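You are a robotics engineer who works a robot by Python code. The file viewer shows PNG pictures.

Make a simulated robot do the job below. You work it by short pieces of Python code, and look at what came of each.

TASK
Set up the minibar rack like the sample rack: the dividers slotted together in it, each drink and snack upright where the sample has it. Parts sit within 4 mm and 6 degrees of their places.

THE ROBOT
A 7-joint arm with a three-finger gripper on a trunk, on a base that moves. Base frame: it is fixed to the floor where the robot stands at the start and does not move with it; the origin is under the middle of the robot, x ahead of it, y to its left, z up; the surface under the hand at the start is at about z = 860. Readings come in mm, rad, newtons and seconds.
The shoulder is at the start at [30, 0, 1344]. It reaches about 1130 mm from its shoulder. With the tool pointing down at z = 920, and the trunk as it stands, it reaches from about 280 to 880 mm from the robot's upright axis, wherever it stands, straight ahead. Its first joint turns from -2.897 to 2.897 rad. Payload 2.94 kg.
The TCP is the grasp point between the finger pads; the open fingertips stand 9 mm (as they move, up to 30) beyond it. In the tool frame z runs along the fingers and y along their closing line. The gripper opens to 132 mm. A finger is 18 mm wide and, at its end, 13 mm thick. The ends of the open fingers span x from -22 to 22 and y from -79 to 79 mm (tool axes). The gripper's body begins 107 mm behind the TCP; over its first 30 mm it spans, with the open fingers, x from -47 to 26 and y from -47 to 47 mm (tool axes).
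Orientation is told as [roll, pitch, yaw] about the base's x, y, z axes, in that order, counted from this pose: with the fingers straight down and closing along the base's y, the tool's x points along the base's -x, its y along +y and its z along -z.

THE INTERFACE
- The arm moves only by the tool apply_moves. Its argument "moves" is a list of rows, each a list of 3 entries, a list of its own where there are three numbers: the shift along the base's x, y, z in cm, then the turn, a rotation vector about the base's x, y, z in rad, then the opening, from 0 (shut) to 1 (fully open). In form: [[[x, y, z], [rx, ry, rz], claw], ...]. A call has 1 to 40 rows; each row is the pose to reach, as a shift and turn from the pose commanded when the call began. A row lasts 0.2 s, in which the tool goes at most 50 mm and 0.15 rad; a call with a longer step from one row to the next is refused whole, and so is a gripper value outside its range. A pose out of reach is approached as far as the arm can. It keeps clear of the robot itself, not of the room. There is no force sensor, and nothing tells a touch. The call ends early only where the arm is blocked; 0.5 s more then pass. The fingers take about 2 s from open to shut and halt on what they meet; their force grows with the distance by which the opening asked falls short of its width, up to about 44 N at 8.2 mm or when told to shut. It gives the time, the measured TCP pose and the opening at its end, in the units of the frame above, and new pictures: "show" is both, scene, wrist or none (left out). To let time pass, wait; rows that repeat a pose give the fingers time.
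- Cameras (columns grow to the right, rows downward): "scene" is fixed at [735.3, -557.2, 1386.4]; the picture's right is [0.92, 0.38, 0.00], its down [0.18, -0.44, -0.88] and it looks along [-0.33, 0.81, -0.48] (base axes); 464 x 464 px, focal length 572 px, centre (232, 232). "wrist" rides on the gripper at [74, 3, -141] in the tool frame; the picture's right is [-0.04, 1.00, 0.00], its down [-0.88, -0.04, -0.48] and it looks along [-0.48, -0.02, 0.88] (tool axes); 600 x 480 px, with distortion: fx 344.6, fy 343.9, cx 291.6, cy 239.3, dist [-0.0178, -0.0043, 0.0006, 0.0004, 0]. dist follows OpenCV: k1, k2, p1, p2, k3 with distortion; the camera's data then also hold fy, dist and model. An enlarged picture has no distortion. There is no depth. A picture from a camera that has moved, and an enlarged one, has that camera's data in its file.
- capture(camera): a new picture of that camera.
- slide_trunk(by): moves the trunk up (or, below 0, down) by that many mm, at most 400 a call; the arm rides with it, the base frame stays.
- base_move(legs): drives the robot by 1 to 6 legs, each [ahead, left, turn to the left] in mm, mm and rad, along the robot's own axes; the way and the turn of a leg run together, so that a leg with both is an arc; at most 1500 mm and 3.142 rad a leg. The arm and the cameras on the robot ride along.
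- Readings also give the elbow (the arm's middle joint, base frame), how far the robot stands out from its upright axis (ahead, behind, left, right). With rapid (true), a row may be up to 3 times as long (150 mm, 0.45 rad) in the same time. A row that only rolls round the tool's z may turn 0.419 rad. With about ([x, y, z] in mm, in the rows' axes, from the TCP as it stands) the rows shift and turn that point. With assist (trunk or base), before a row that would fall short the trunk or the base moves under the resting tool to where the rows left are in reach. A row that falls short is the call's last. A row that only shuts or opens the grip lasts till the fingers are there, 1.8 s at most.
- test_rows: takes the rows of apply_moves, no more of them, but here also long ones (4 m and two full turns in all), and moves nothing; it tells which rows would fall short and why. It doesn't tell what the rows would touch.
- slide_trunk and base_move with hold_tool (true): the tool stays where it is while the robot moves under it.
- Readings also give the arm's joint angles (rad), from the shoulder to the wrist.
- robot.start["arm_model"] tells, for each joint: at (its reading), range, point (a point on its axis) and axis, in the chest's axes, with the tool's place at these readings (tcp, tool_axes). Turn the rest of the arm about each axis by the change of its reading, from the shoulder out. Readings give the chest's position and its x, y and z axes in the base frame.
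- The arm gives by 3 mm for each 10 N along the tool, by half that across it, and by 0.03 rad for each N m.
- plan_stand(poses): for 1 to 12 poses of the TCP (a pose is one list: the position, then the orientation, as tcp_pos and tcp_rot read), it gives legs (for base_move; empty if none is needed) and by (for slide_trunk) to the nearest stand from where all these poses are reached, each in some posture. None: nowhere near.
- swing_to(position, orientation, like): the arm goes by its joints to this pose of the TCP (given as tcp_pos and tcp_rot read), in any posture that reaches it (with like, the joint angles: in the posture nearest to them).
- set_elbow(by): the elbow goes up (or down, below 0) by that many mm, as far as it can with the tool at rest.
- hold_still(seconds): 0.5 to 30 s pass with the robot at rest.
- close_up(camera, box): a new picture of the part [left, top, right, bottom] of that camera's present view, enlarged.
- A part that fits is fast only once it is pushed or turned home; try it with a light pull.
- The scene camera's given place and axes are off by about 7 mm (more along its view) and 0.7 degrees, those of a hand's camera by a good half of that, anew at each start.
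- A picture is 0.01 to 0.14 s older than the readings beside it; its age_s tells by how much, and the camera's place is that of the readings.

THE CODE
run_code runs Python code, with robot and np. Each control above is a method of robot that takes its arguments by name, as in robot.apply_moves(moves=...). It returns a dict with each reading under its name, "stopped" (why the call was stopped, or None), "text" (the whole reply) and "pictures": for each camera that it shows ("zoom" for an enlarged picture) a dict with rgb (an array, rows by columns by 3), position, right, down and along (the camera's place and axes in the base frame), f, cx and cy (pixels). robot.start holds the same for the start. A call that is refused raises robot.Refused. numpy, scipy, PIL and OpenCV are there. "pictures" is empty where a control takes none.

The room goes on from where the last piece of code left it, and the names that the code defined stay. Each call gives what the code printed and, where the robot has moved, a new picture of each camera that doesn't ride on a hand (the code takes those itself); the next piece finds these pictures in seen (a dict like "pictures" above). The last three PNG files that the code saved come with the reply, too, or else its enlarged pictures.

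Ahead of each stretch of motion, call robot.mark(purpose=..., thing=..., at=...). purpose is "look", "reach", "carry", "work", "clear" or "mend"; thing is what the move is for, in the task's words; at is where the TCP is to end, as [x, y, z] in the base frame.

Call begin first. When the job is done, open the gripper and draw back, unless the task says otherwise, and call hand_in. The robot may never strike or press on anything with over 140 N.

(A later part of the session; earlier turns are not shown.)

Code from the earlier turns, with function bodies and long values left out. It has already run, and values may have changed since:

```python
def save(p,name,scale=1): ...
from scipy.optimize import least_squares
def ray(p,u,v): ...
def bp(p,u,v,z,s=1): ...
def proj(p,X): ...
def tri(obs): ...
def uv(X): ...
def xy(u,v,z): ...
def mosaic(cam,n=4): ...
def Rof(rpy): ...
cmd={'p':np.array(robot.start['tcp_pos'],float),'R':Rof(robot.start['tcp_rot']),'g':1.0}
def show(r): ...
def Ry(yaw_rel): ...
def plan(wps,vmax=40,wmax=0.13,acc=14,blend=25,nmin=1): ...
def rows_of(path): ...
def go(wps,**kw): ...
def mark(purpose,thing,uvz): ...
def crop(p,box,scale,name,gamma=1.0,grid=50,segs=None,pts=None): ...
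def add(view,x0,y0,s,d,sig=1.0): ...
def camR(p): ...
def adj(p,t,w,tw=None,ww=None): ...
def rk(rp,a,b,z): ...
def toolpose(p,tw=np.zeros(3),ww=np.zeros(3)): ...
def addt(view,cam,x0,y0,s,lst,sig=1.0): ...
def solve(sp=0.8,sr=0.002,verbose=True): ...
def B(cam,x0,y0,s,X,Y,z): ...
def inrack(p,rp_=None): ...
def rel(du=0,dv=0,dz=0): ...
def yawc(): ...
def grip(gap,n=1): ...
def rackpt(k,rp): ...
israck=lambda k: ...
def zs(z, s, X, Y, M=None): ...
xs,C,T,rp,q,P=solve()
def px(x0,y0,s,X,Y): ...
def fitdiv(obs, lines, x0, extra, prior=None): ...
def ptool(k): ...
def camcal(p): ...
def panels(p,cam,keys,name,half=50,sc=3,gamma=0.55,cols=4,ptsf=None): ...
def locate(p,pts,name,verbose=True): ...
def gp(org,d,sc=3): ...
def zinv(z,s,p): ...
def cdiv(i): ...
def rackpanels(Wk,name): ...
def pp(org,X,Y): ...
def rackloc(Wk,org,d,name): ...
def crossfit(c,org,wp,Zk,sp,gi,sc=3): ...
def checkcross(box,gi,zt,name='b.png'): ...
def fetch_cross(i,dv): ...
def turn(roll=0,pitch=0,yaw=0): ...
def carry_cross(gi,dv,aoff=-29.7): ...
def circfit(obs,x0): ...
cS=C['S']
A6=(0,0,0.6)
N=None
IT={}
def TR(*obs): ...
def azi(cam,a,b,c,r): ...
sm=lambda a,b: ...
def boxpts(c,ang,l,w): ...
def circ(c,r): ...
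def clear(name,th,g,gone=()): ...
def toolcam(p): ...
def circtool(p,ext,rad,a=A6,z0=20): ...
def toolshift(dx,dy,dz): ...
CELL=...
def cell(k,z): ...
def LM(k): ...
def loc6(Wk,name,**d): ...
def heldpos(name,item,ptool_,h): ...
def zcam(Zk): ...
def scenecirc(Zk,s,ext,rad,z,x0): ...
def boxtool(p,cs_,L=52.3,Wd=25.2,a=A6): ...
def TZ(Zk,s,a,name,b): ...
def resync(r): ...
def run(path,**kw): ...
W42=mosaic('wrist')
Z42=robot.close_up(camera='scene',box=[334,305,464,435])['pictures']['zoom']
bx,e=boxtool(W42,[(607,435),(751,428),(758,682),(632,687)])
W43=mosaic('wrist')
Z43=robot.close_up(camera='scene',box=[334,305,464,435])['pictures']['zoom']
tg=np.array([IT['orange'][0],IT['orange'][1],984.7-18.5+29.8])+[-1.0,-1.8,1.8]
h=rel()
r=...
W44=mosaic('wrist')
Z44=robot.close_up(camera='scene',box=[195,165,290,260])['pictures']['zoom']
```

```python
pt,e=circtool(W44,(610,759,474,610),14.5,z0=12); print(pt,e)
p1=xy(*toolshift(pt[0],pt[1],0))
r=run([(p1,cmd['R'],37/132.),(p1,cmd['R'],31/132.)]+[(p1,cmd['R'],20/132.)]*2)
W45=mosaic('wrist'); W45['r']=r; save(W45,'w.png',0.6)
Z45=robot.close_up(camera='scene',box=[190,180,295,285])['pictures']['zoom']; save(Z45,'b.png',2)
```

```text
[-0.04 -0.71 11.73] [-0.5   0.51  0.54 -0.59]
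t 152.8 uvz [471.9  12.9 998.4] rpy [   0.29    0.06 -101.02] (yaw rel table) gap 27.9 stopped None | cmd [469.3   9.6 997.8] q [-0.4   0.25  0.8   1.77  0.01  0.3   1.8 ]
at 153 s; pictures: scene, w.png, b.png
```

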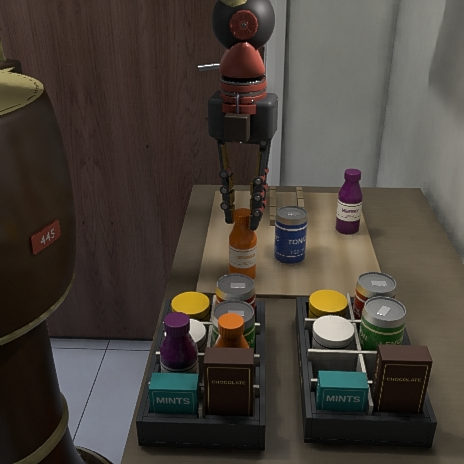

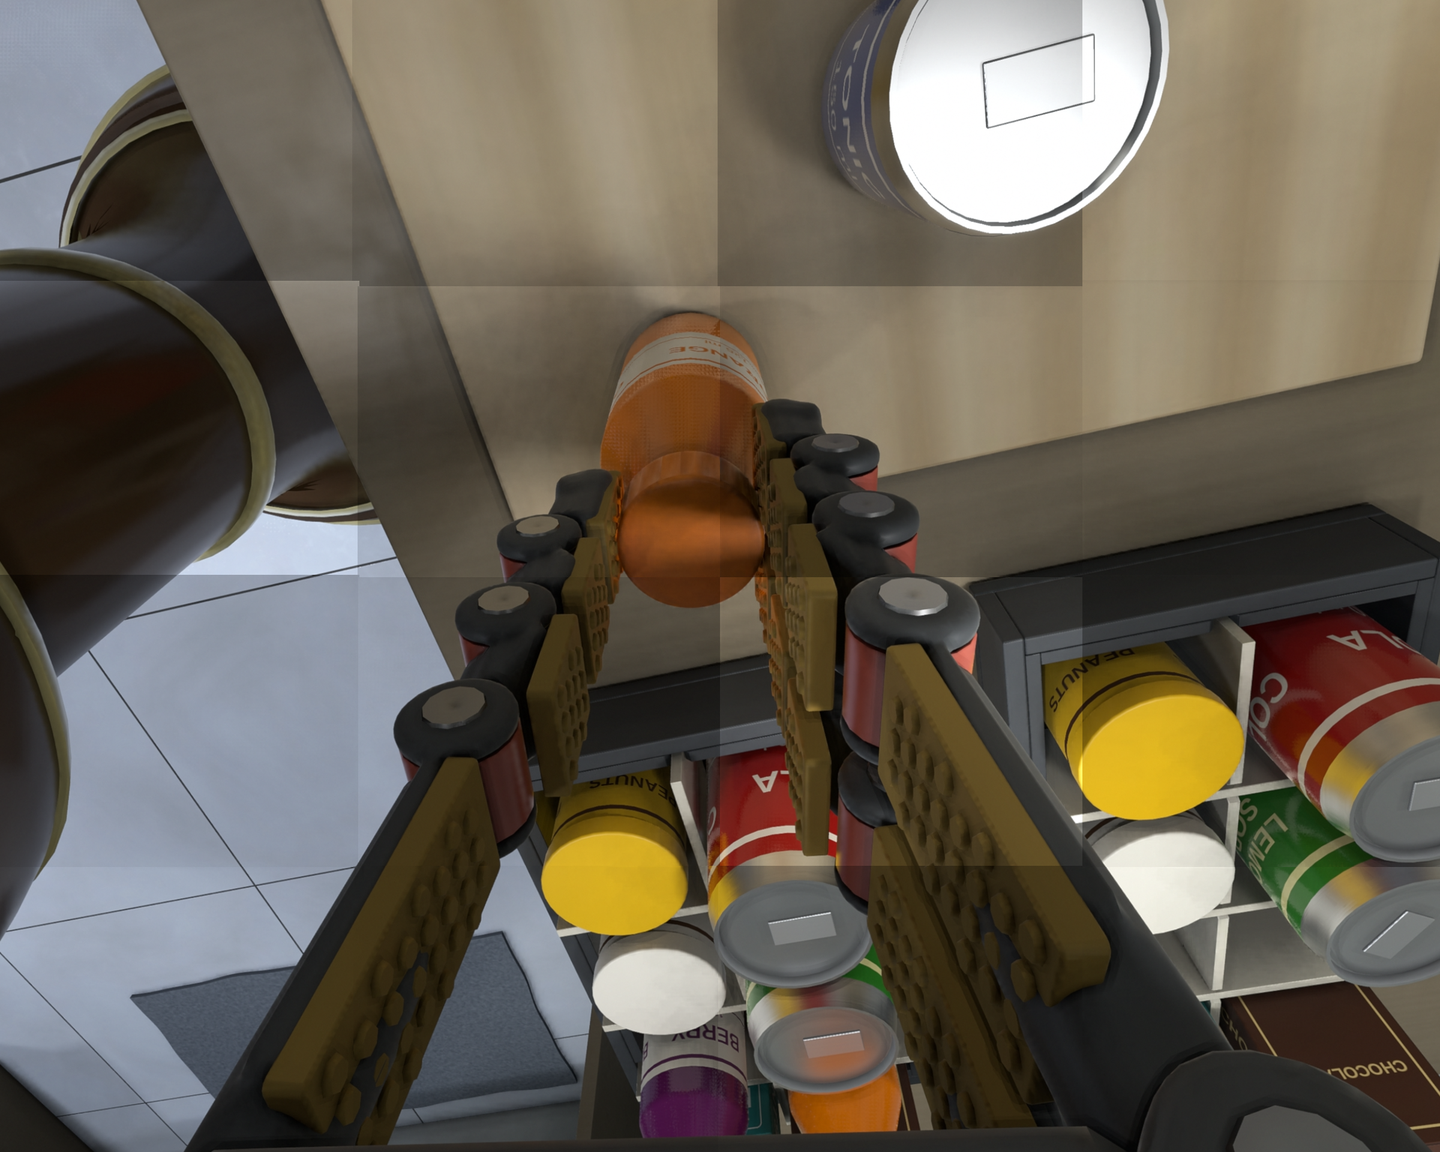

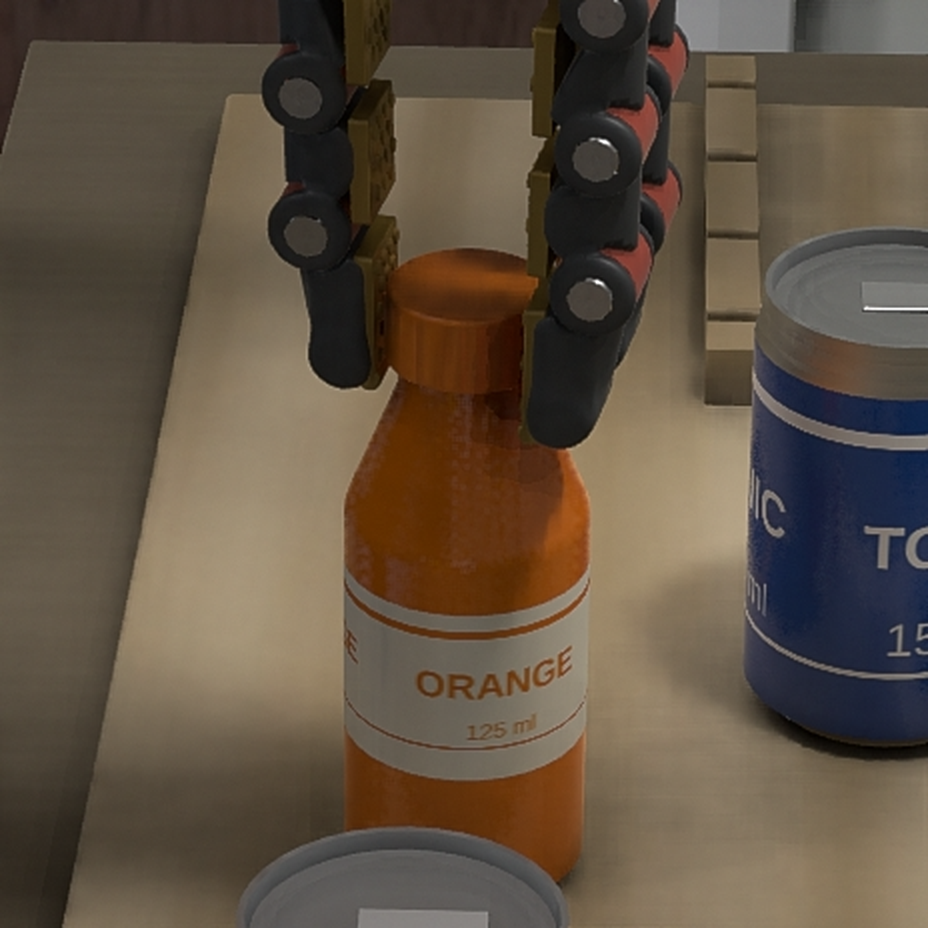

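```python
t=cell('orange',1048.8)+[-1.3,-0.8,1.5]
mark('carry','orange bottle',cell('orange',998))
h=rel(); ry=-90.4
r=go([(rel(0,0,35),),((525,-35,1066),-97),((584,-115,1067),-92),((590,t[1],1066),ry),((615,t[1],1052),),(t,)],vmax=30,acc=7,blend=13)
W46=mosaic('wrist'); W46['r']=r; save(W46,'w.png',0.6)
Z46=robot.close_up(camera='scene',box=[334,250,464,380])['pictures']['zoom']; save(Z46,'b.png',2)
```

```text
t 156.9 uvz [ 655.1 -246.  1047.7] rpy [  0.06   0.06 -90.13] (yaw rel table) gap 27.9 stopped None | cmd [ 651.4 -248.3 1050.3] q [0.01 0.62 0.52 1.25 0.   0.74 1.21]
at 157 s; pictures: scene, w.png, b.png
```

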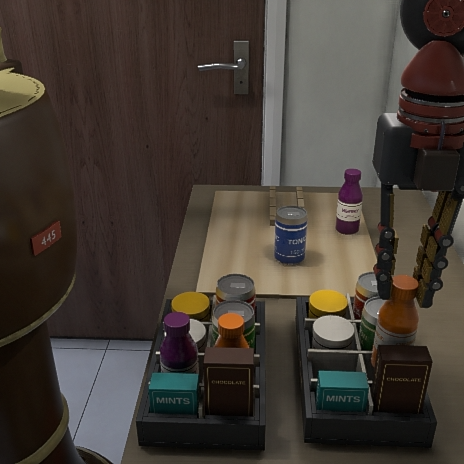

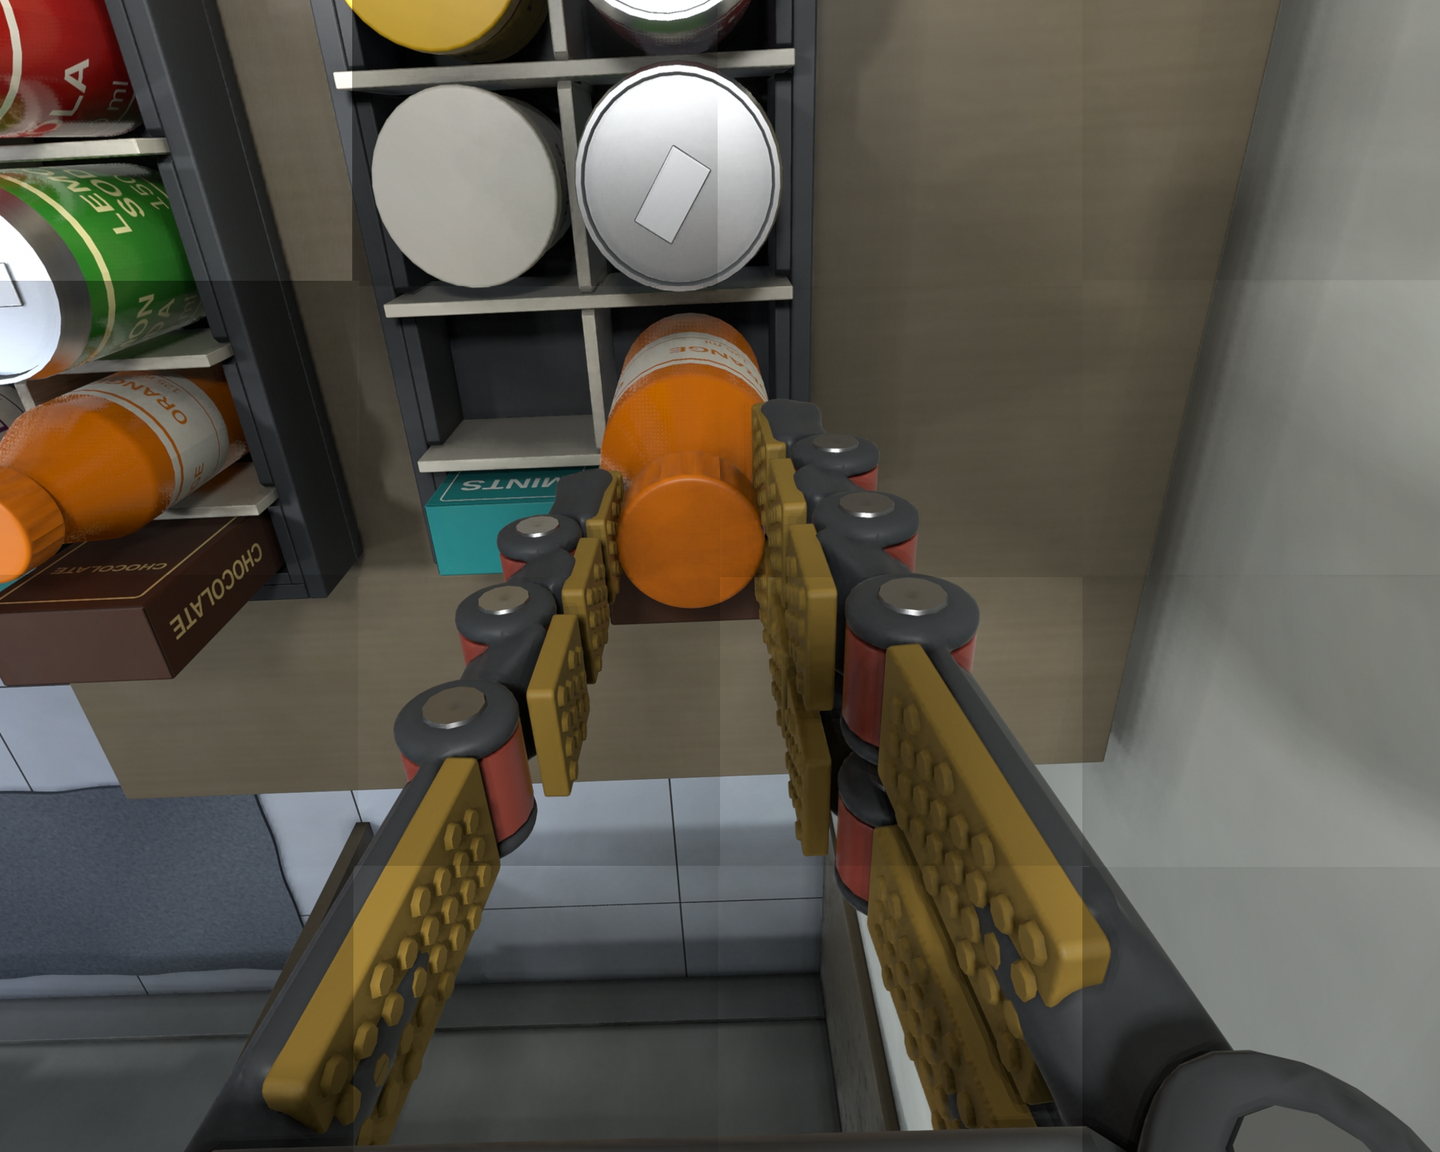

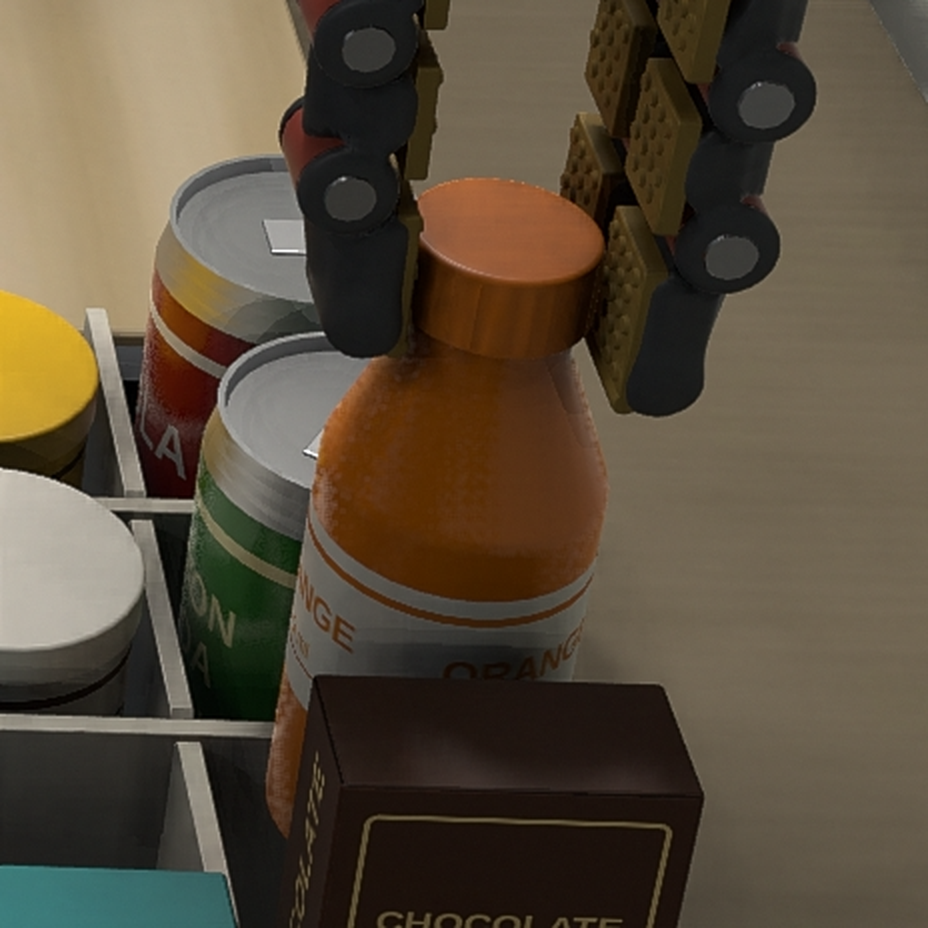

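```python
loc6(W46,'W46',X3ac=(335,81),X3bc=(795,57),X2ac=(385,312),X2bc=(793,292),X1ac=(419,467),SO_bn=(327,597),T_bn=(1103,761))
pt,e=circtool(W46,(618,765,474,608),14.5,z0=12); print(pt,e)
top,bot=heldpos('W46','orange',pt,118)
def basecheck(p_,pt_,h,rad):
    th=np.linspace(0,6.28,300); q=(proj(toolcam(p_),np.stack([pt_[0]+rad*np.cos(th),pt_[1]+rad*np.sin(th),pt_[2]+h+0*th],1))+0.5)*0.6-0.5; return q[q[:,1].argmin()]
print('base edge predicted',basecheck(W46,pt,115,21.5),'seen (692,313)')
def wristcirc(name,k,ext,rad,z):
    th=np.linspace(0,2*np.pi,240)
    def res(x):
        q=(proj(C[name],[rk(rp,x[0]+rad*np.cos(t),x[1]+rad*np.sin(t),z) for t in th])+0.5)*0.6-0.5
        return [m-v for m,v in zip((q[:,0].min(),q[:,0].max(),q[:,1].min(),q[:,1].max()),ext) if v is not None]
    s_=least_squares(res,CELL[k]); print(k,s_.x-CELL[k],s_.fun)
wristcirc('W46','lemon',(576,781,64,290),25,955.8); wristcirc('W46','cashews',(372,562,84,287),25.9,923.4)
x,e=circfit([(zcam(Z46),(0,0,2),(N,604,178,283)),(C['W46'],A6,(618,765,474,608))],(654,-247,1035,14.5)); print('cap',inrack(x[:3])-[*CELL['orange'],0],x[3],e)
```

```text
corr [ 0.65  0.36 -0.09 -3.3   0.02  1.38] rms 1.4630943910744643 max 4.325029768520039
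W46 tool [ 653.45 -247.36 1046.84] [ -0.04   0.04 -90.19] in rack [  31.26  -43.71 1046.84]
[-0.93  0.58 13.91] [-0.43  0.43  0.46 -0.5 ]
top [   1.33   -0.73 1032.93] bottom [  1.24  -0.65 914.93]
base edge predicted [693.92 315.77] seen (692,313)
lemon [0.44 3.02] [-0.07  0.07 -0.45  0.58]
cashews [1.35 2.27] [ 1.75 -1.78 -0.42  0.33]
cap [   1.39   -0.16 1034.13] 14.388136313167832 0.9307755062608674
at 157 s; pictures: none, as the robot has not moved
```

```python
c0=rel()
r=run([(xy(*(c0+[-1.3,0.0,-d])),cmd['R'],cmd['g']) for d in (1,4,9,17,27,37,45,49.5)])
W47=mosaic('wrist'); W47['r']=r; save(W47,'w.png',0.6)
Z47=robot.close_up(camera='scene',box=[334,270,464,400])['pictures']['zoom']; save(Z47,'b.png',2)
```

```text
t 158.7 uvz [ 651.9 -245.8  998.2] rpy [ -0.06   0.17 -90.19] (yaw rel table) gap 27.9 stopped None | cmd [ 650.1 -248.3 1000.8] q [0.02 0.69 0.55 1.23 0.01 0.68 1.2 ]
at 159 s; pictures: scene, w.png, b.png
```

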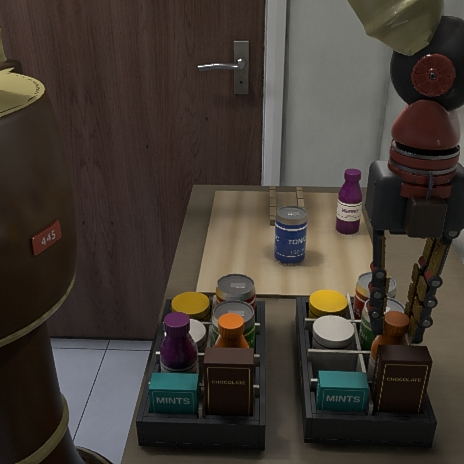

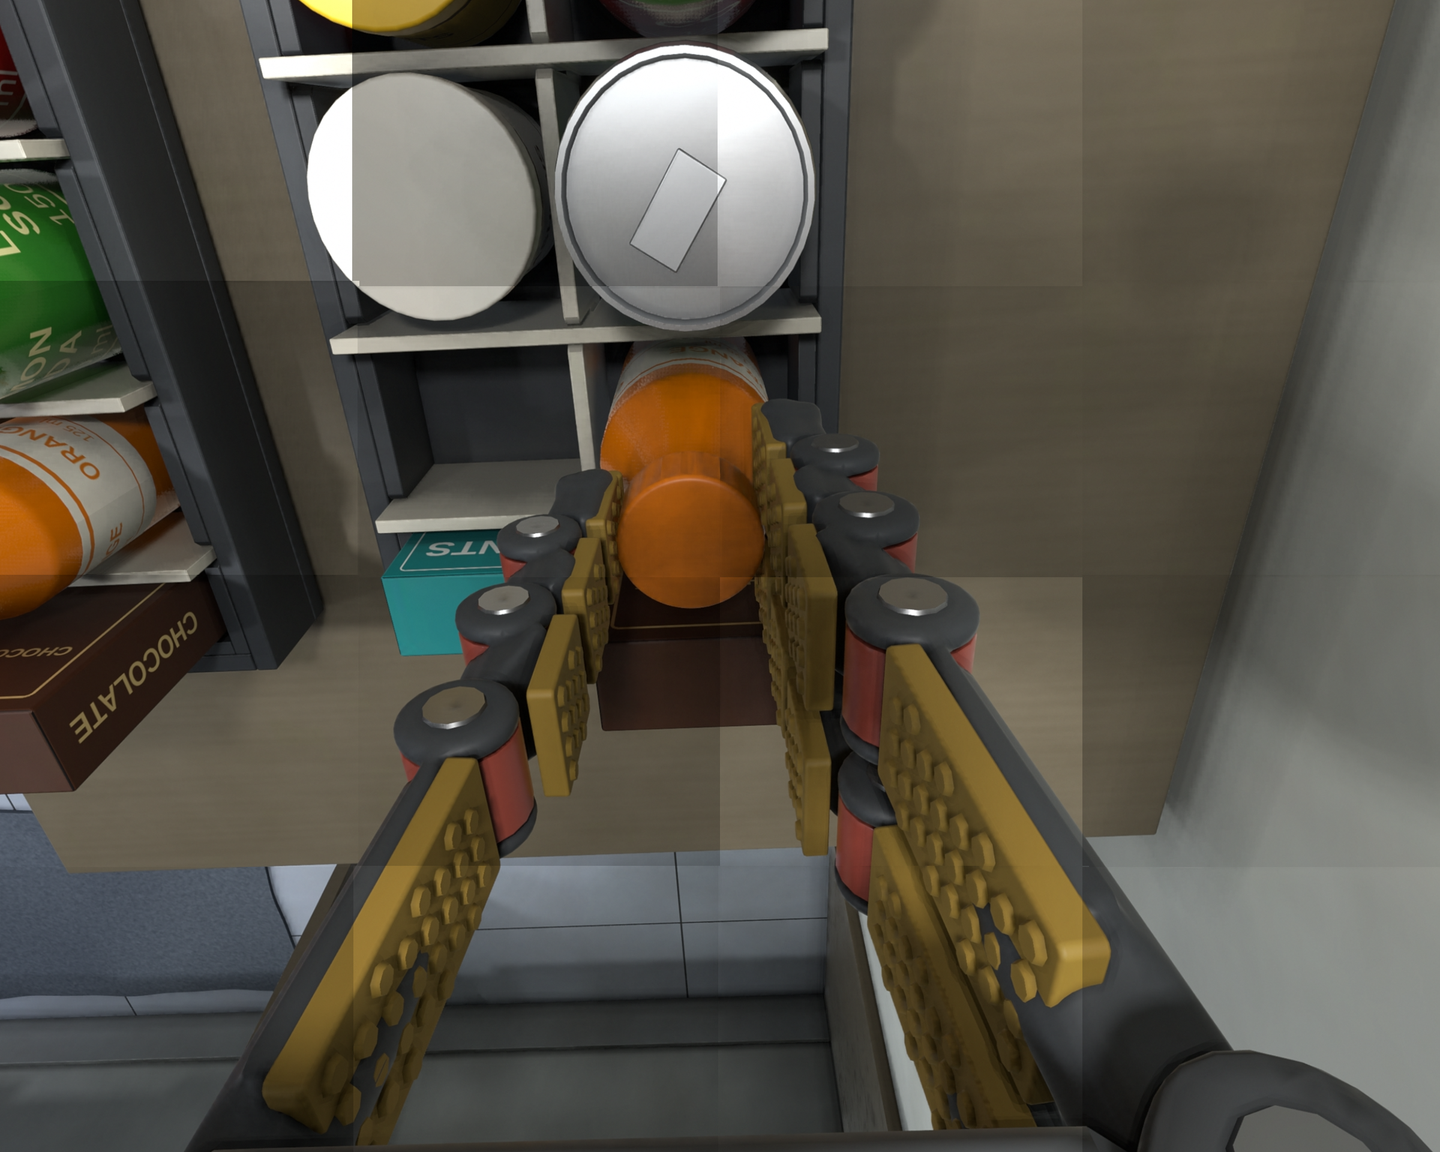

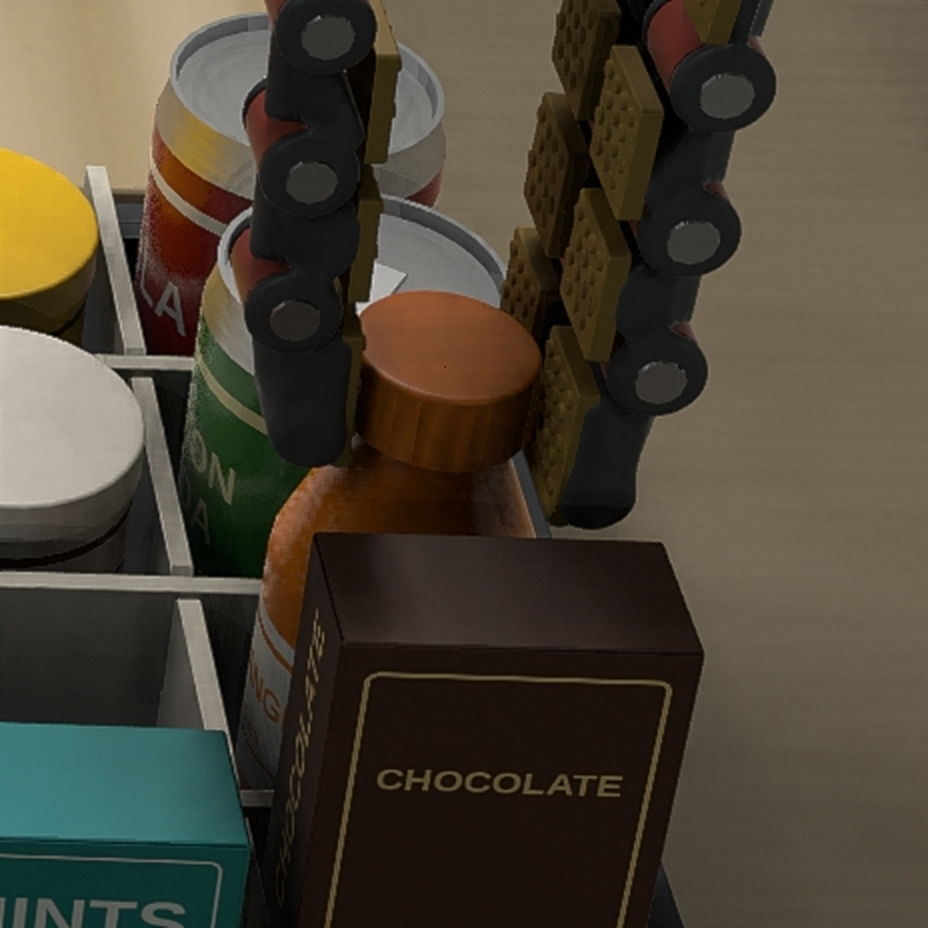

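```python
loc6(W47,'W47',X3ac=(261,69),X3bc=(828,39),X2ac=(332,347),X2bc=(821,324),X1ac=(377,527),SO_bn=(275,668),T_bn=(1157,834))
x,e=circfit([(zcam(Z47),(0,0,2),(N,541,291,401)),(C['W47'],A6,(618,765,474,608))],(654,-247,985,14.5)); print('cap',inrack(x[:3])-[*CELL['orange'],0],x[3],e)
wristcirc('W47','lemon',(555,815,44,331),25,955.8); wristcirc('W47','cashews',(307,542,73,321),25.9,923.4)
dd=inrack(x[:3])-[*CELL['orange'],985.5]
assert np.abs(dd[:2]).max()<2.5 and dd[2]<1.5
tg=np.array([IT['berry'][0],IT['berry'][1],984.5-18.5+29.8])+[-1.5,-1.8,1.8]
mark('clear','orange bottle',rel(0,0,40))
r=run([(cmd['p']+[0,0,0.3],cmd['R'],41/132.)]*2)
mark('reach','berry bottle',tg)
h=rel()
r=go([(rel(0,0,36),),((tg[0]-1,tg[1]-25,1037),-28,44),((tg[0],tg[1],1030),),(tg,)],vmax=40,acc=8,blend=11)
W48=mosaic('wrist'); W48['r']=r; save(W48,'w.png',0.6)
Z48=robot.close_up(camera='scene',box=[290,265,464,439])['pictures']['zoom']; save(Z48,'b.png',2)
```

```text
corr [ 1.33 -0.6  -0.8  -3.57  1.46 -0.01] rms 1.855117120403184 max 3.821208757189879
W47 tool [ 651.13 -247.47  998.05] [ -0.1    0.11 -90.22] in rack [ 28.93 -43.83 998.05]
cap [ -0.96  -0.24 985.37] 14.371191647441004 0.7817737121791879
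lemon [0.46 2.78] [-0.37  0.37  0.13 -0.12]
cashews [1.39 2.02] [ 2.72 -2.77 -0.33  0.05]
t 159.9 uvz [ 651.8 -245.   998.6] rpy [ -0.11   0.17 -90.19] (yaw rel table) gap 40.6 stopped None | cmd [ 650.1 -248.3 1001.1] q [0.02 0.69 0.55 1.23 0.   0.68 1.21]
t 164.2 uvz [660.3 178.5 994.5] rpy [ -0.11   0.23 -27.68] (yaw rel table) gap 44.4 stopped None | cmd [660.5 176.2 997.6] q [-0.64  0.68  0.56  1.24  0.    0.67  0.77]
at 164 s; pictures: scene, w.png, b.png
```

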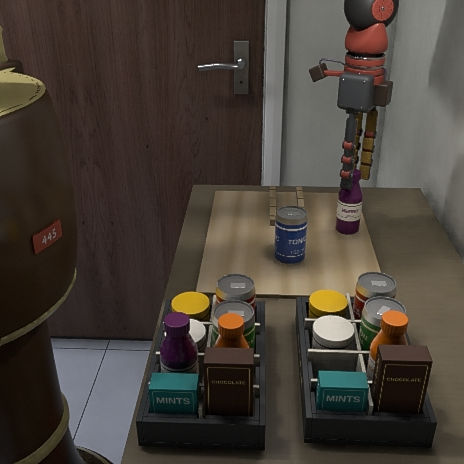

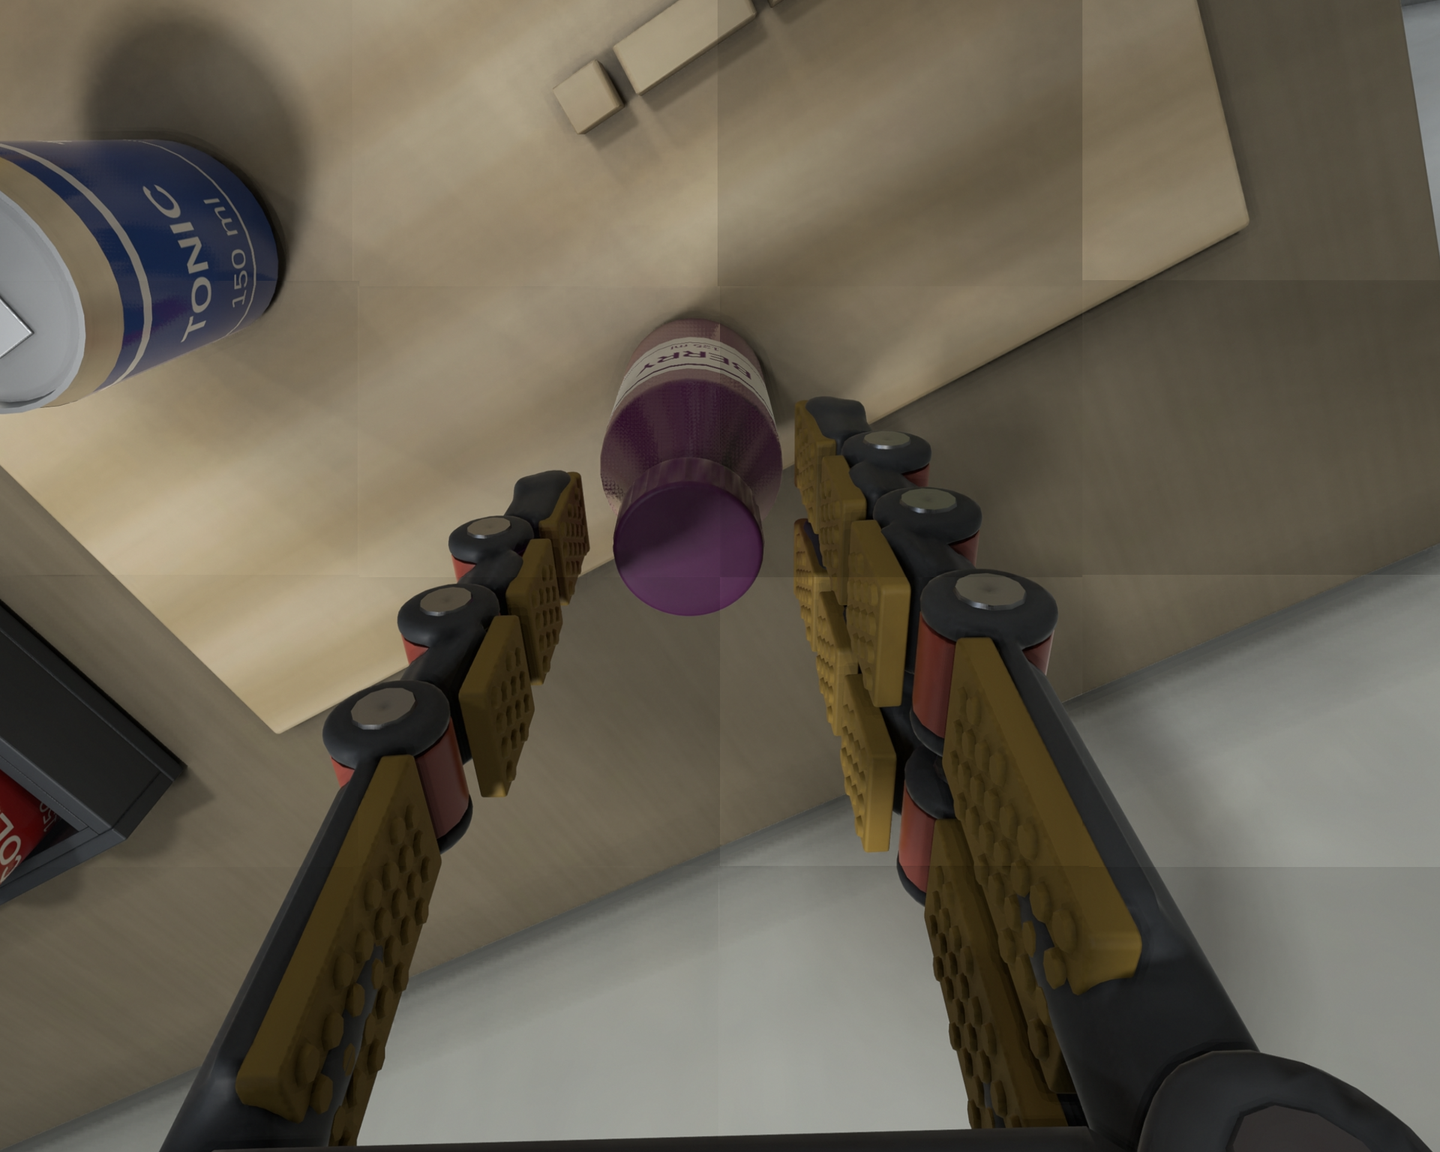

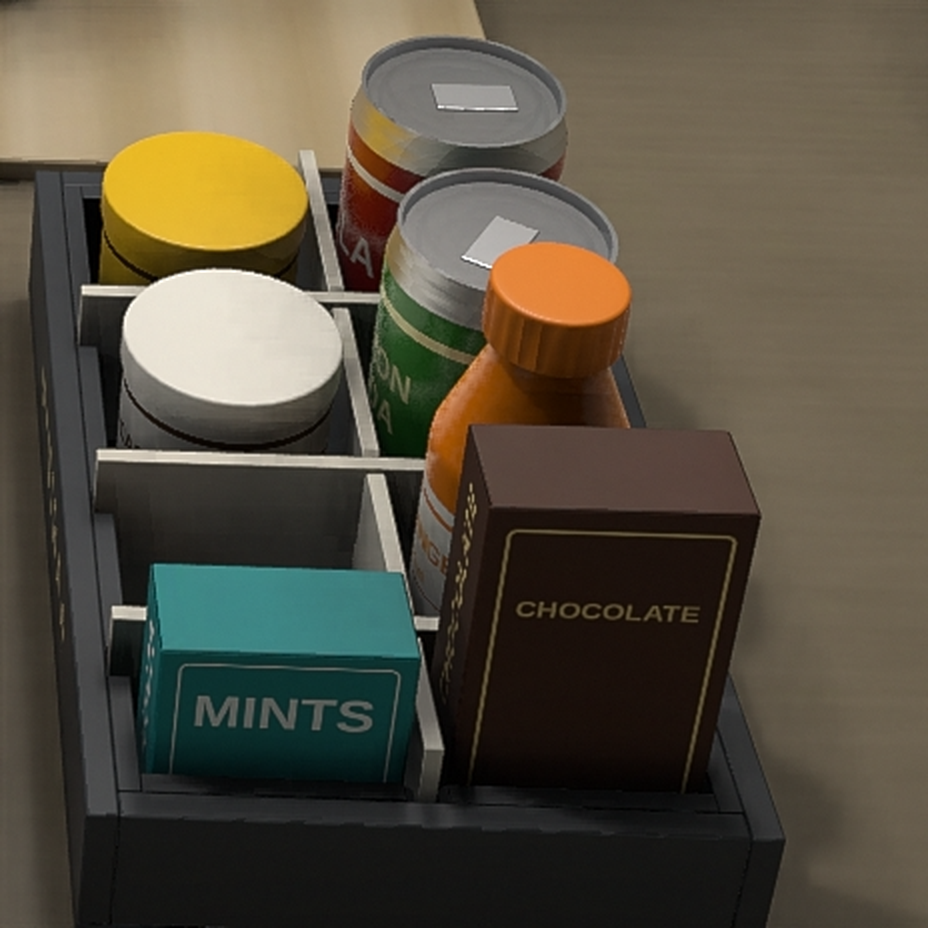

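```python
print('orange',scenecirc(Z48,2,(489,631,242,324),14.5,985.5,np.array(CELL['orange'])))
pt,e=circtool(W48,(614,764,480,615),14.5,z0=12); print(pt,e)
p1=xy(*toolshift(pt[0],pt[1],min(0,pt[2]-11.7)))
r=run([(p1,cmd['R'],37/132.),(p1,cmd['R'],31/132.)]+[(p1,cmd['R'],20/132.)]*2)
assert 25<r['finger_gap']<30
t=cell('berry',1048.8)+[-1.2,-1.2,2.2]
mark('carry','berry bottle',cell('berry',998))
ry=-0.4
r=go([(rel(0,0,25),),((632,75,1037),-20),((600,-10,1052),-12),((586,-50,1068),-8),((587,-200,1068),ry),((t[0],t[1],1067),),(t,)],vmax=32,acc=7,blend=12)
W49=mosaic('wrist'); W49['r']=r; save(W49,'w.png',0.6)
Z49=robot.close_up(camera='scene',box=[280,255,420,395])['pictures']['zoom']; save(Z49,'b.png',2)
```

```text
orange (array([-2.51,  0.2 ]), array([ 0.07, -0.07, -1.21,  1.13]))
[-0.88  0.12 10.95] [-0.15  0.15  0.16 -0.17]
t 166.0 uvz [662.7 179.4 994.8] rpy [ -0.11  -0.06 -27.68] (yaw rel table) gap 28.0 stopped None | cmd [661.3 175.9 998.4] q [-0.64  0.68  0.56  1.24 -0.    0.66  0.78]
t 170.2 uvz [ 591.9 -245.9 1048.5] rpy [-0.17  0.23 -0.63] (yaw rel table) gap 28.0 stopped None | cmd [ 590.5 -248.3 1051. ] q [ 0.05  0.49  0.59  1.41 -0.    0.65 -0.38]
at 170 s; pictures: scene, w.png, b.png
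```

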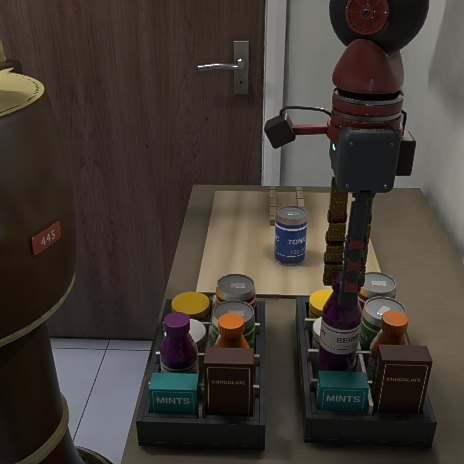

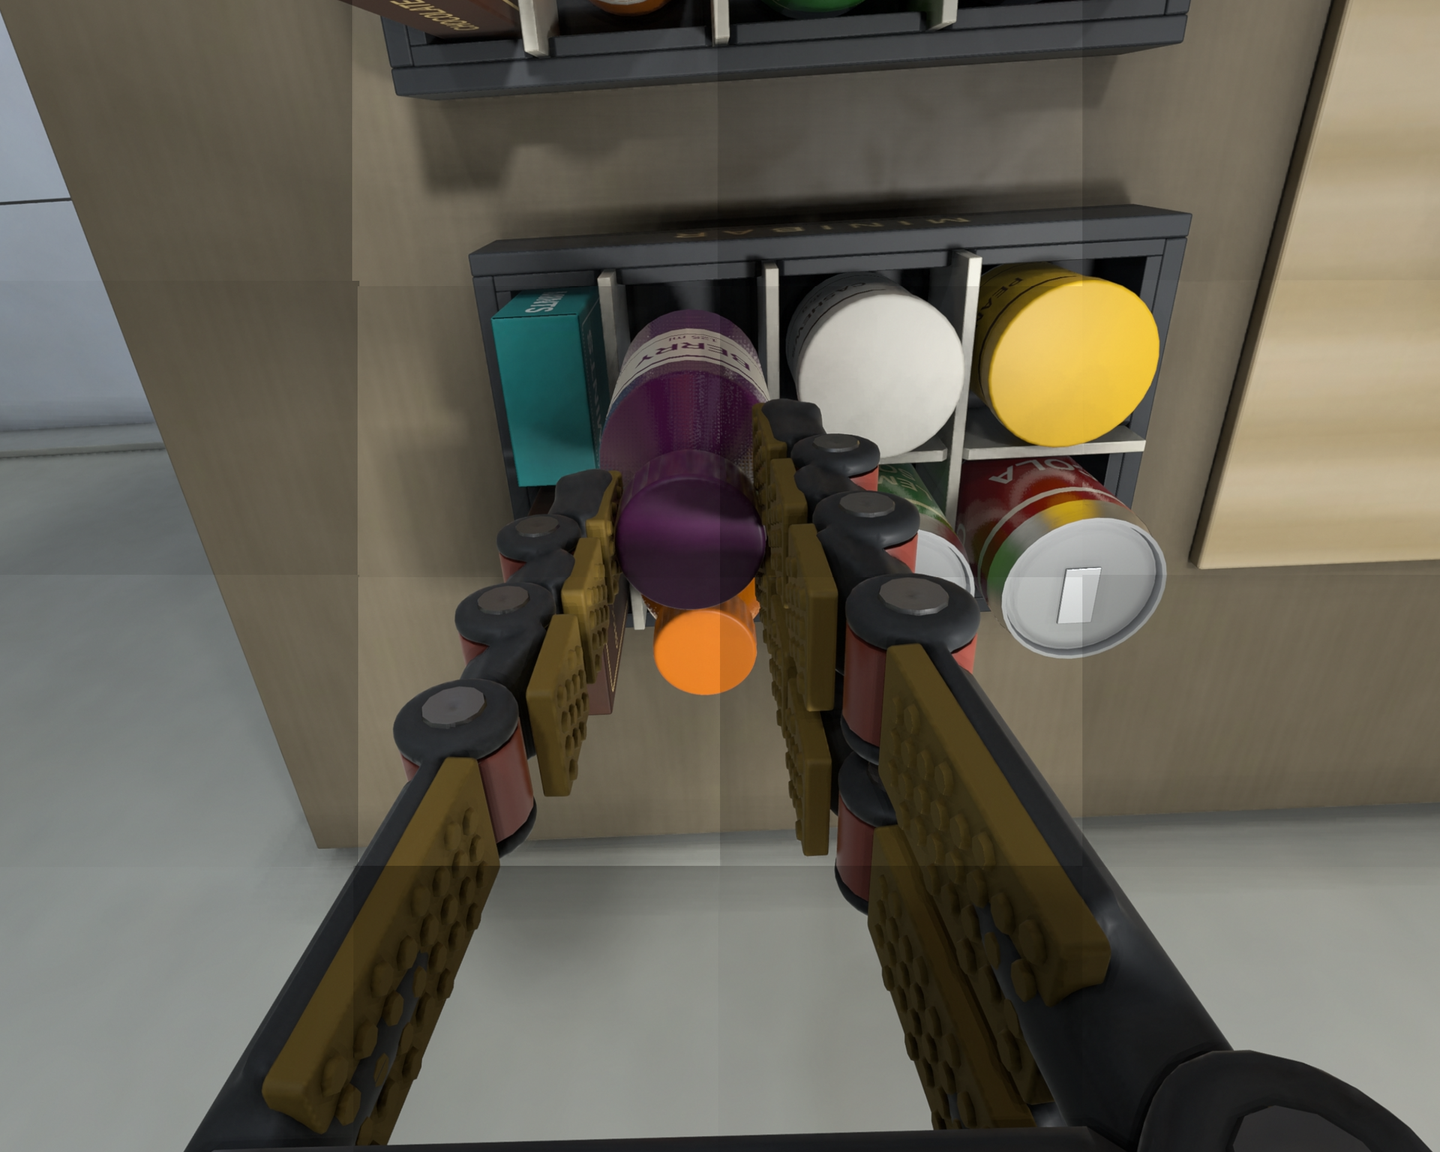

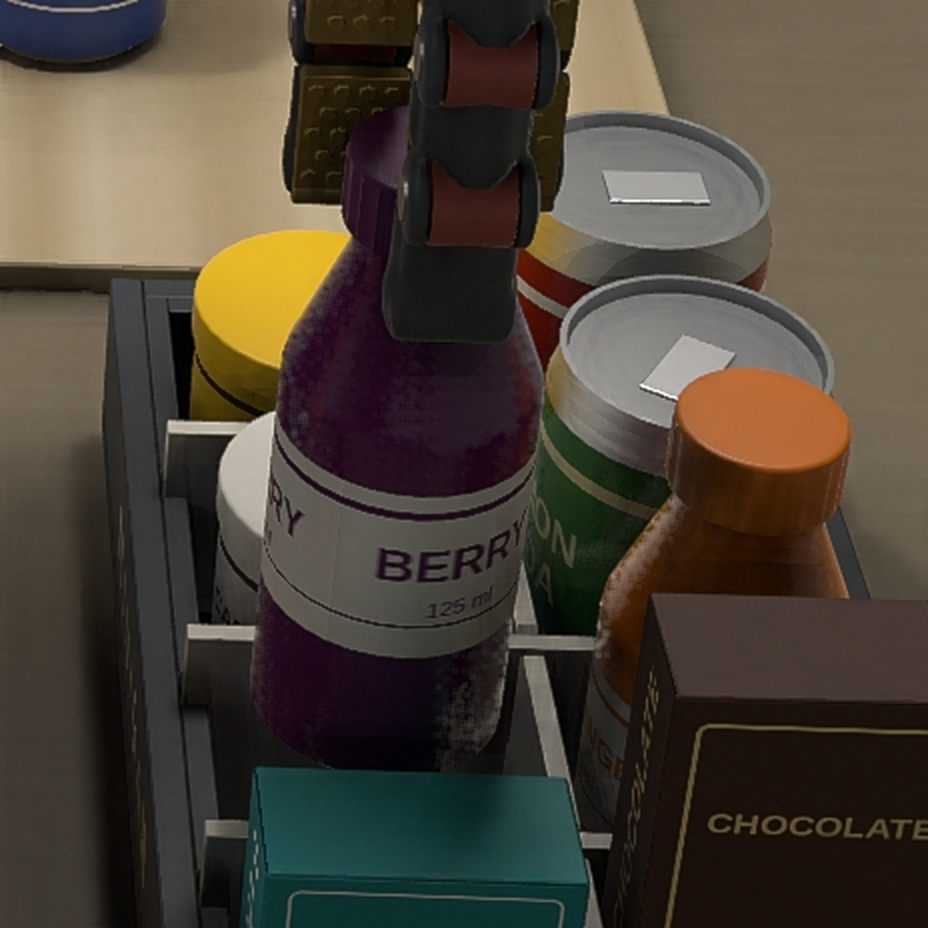

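```python
loc6(W49,'W49',O_an=(470,256),M_an=(494,276),O_af=(1192,213),M_af=(1166,238),I_af=(1146,256),X2ac=(771,268),X3ac=(975,258),X1ac=(604,277),X1bc=(640,629),Lf=(1145,446),SO_bn=(397,96),SO_bf=(1185,43))
pt,e=circtool(W49,(617,766,476,610),14.5,z0=12); print(pt,e)
top,bot=heldpos('W49','berry',pt,118)
print('base edge predicted',basecheck(W49,pt,115,21.5),'seen (690,310)')
wristcirc('W49','orange',(654,756,N,695),14.5,985.5); wristcirc('W49','cola',(1001,1166,517,658),25,955.8); wristcirc('W49','peanuts',(989,1160,277,446),25.9,923.4)
print('orange scene',scenecirc(Z49,2,(674,851,368,469),14.5,985.5,np.array(CELL['orange'])))
# base position across the scene view, from the silhouette at mid and low height
cz=zcam(Z49)
for X1,X2,Y in ((279,543,400),(252,507,690)):
    o,d=ray(cz,((X1+X2)/2+0.5)/2-0.5,(Y+0.5)/2-0.5); n=rk(rp,0,1,0)-rk(rp,0,0,0); tt=((rk(rp,0,CELL['berry'][1]+bot[1]*0,0)-o)@n)/(d@n); print('axis',inrack(uv(o+tt*d))-[*CELL['berry'],0])
```

```text
corr [-1.44 -1.02 -0.47 -1.82  0.27 -0.59] rms 1.6926676547177841 max 4.555474412689819
W49 tool [ 591.63 -246.98 1048.49] [-0.23  0.32 -0.71] in rack [ -30.56  -43.8  1048.49]
[-0.72  0.6  12.55] [-0.03  0.03  0.03 -0.03]
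top [   0.59    0.65 1035.93] bottom [ -0.07   0.18 917.93]
base edge predicted [693.94 315.92] seen (690,310)
orange [-2.36  0.39] [-0.54  0.54  0.04]
cola [0.13 0.27] [-0.04  0.04 -0.04  0.05]
peanuts [-0.87  0.51] [-0.05  0.05  0.57 -0.68]
orange scene (array([-2.52,  0.12]), array([ 0.34, -0.33, -1.99,  1.86]))
axis [ -0.77   0.   987.21]
axis [ -0.84   0.   923.05]
at 170 s; pictures: none, as the robot has not moved
```

```python
c0=rel()
r=run([(xy(*(c0+[0.8,0.0,-d])),cmd['R'],cmd['g']) for d in (1,4,9,17,27,38,46,50.8)])
W50=mosaic('wrist'); W50['r']=r; save(W50,'w.png',0.6)
Z50=robot.close_up(camera='scene',box=[280,275,420,415])['pictures']['zoom']; save(Z50,'b.png',2)
```

```text
t 172.2 uvz [ 591.8 -245.7  998.2] rpy [-0.06 -0.11 -0.18] (yaw rel table) gap 28.0 stopped None | cmd [ 591.3 -248.3 1000.2] q [ 0.05  0.56  0.62  1.38  0.    0.57 -0.4 ]
at 172 s; pictures: scene, w.png, b.png
```

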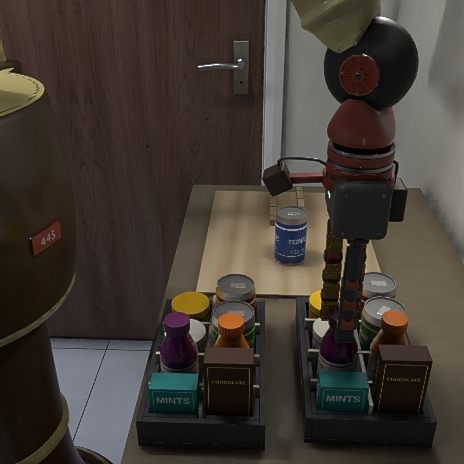

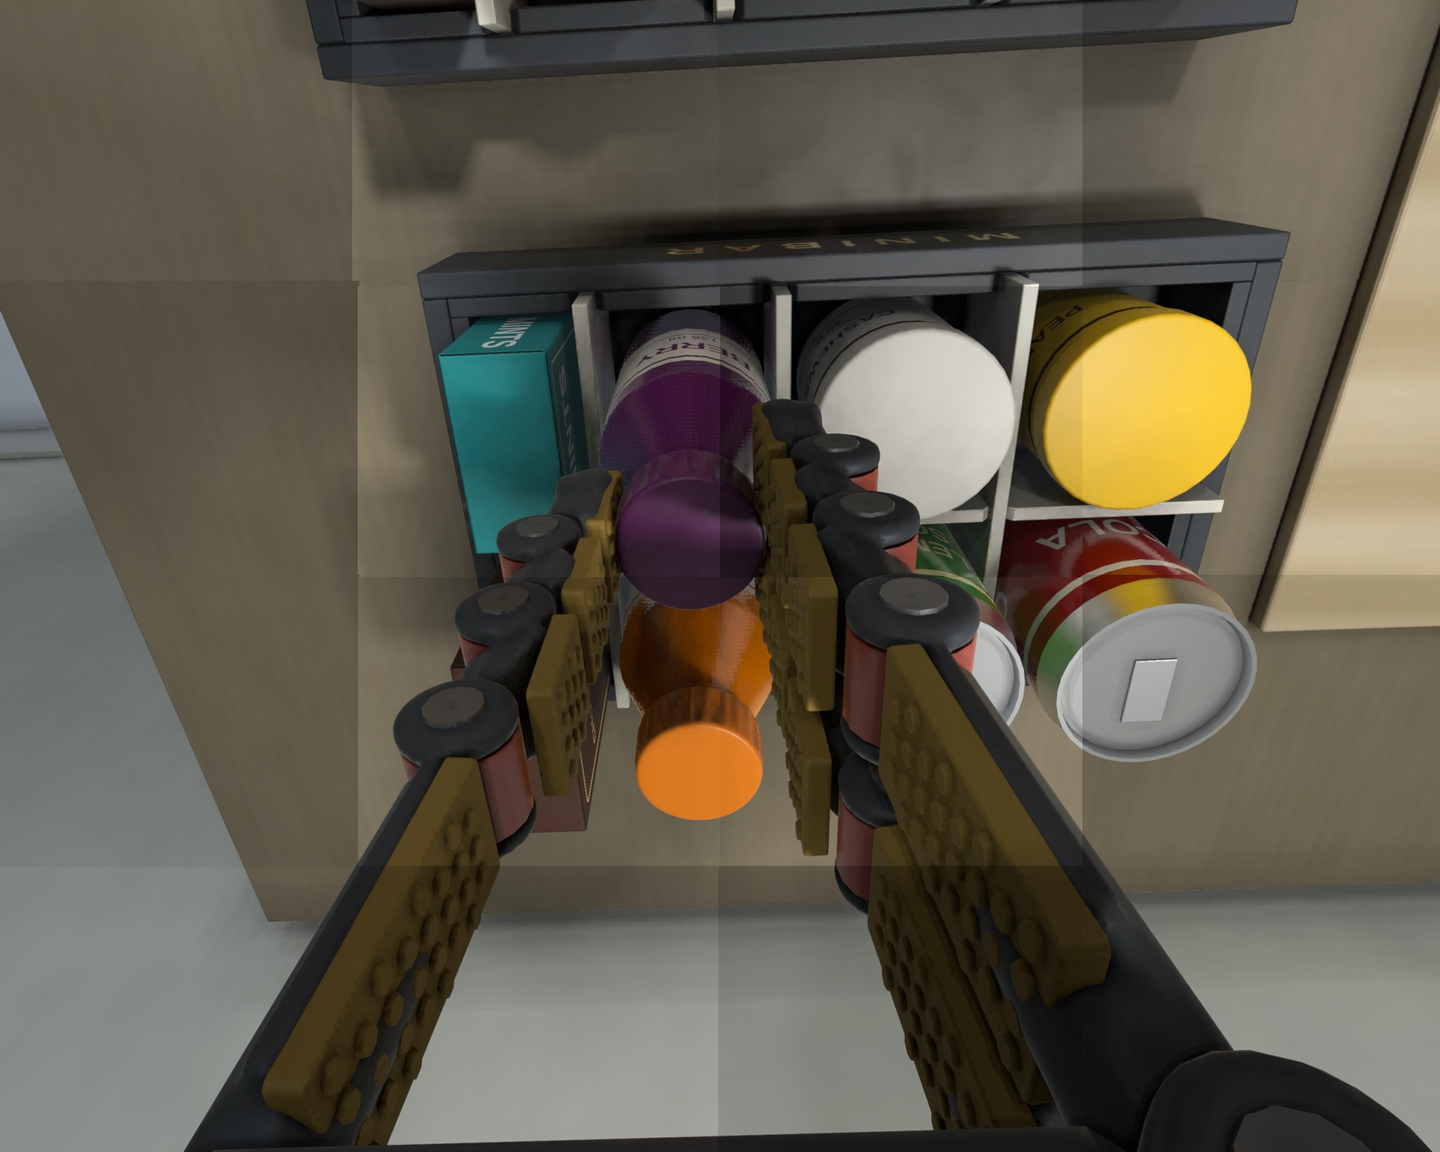

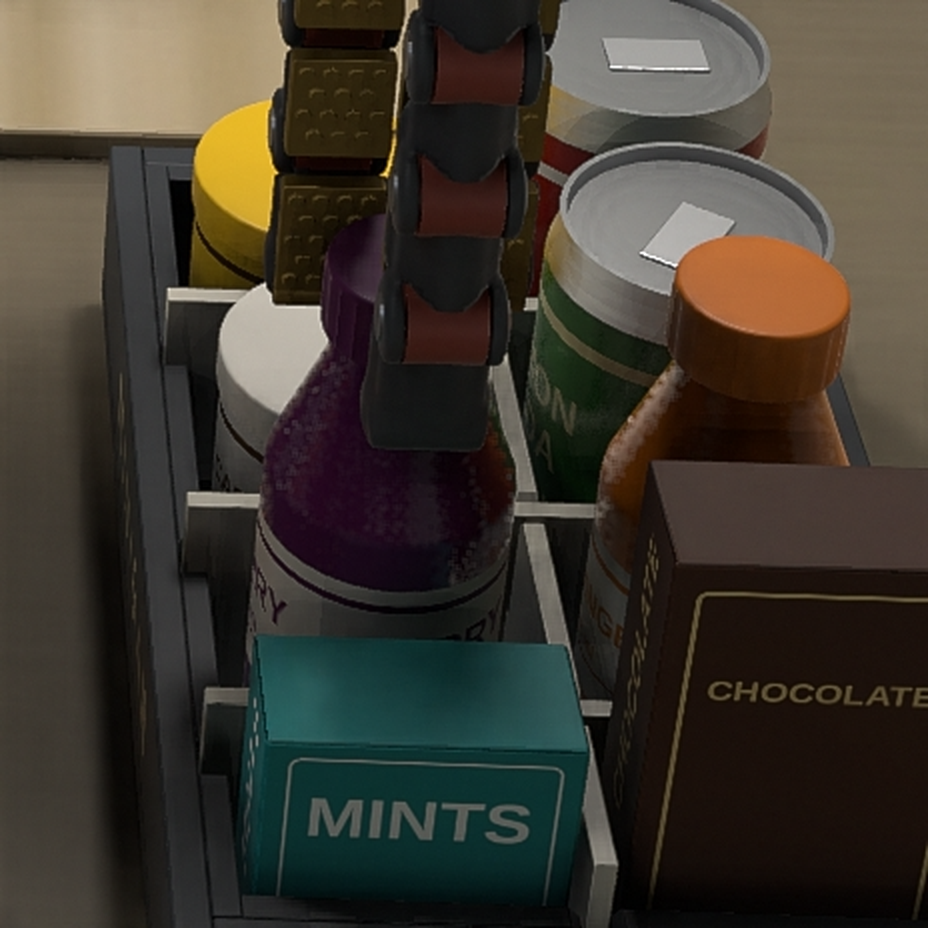

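```python
mark('clear','berry bottle',(565,-205,1085))
r=run([(cmd['p']+[0,0,0.3],cmd['R'],42/132.)]*2)
r=go([(rel(0,0,42),None,44),((565,-205,1087),0,132)],vmax=16,acc=8,blend=14)
W51=mosaic('wrist'); W51['r']=r
crop(W51,(450,0,1850,1400),1,'w.png',0.85,grid=100)
S51=mosaic('scene'); crop(S51,(500,1000,1800,1830),1.05,'b.png',0.8,grid=100); save(S51,'S.png',0.6)
```

```text
t 173.3 uvz [ 592.3 -245.5  998.5] rpy [-0.06  0.   -0.18] (yaw rel table) gap 42.1 stopped None | cmd [ 591.3 -248.3 1000.5] q [ 0.05  0.56  0.62  1.37  0.    0.58 -0.39]
t 175.4 uvz [ 566.7 -204.9 1086.1] rpy [-0.17  0.11 -0.12] (yaw rel table) gap 131.9 stopped None | cmd [ 565. -205. 1087.] q [-0.01  0.35  0.61  1.53 -0.    0.64 -0.34]
at 175 s; pictures: scene, w.png, b.png, S.png
```

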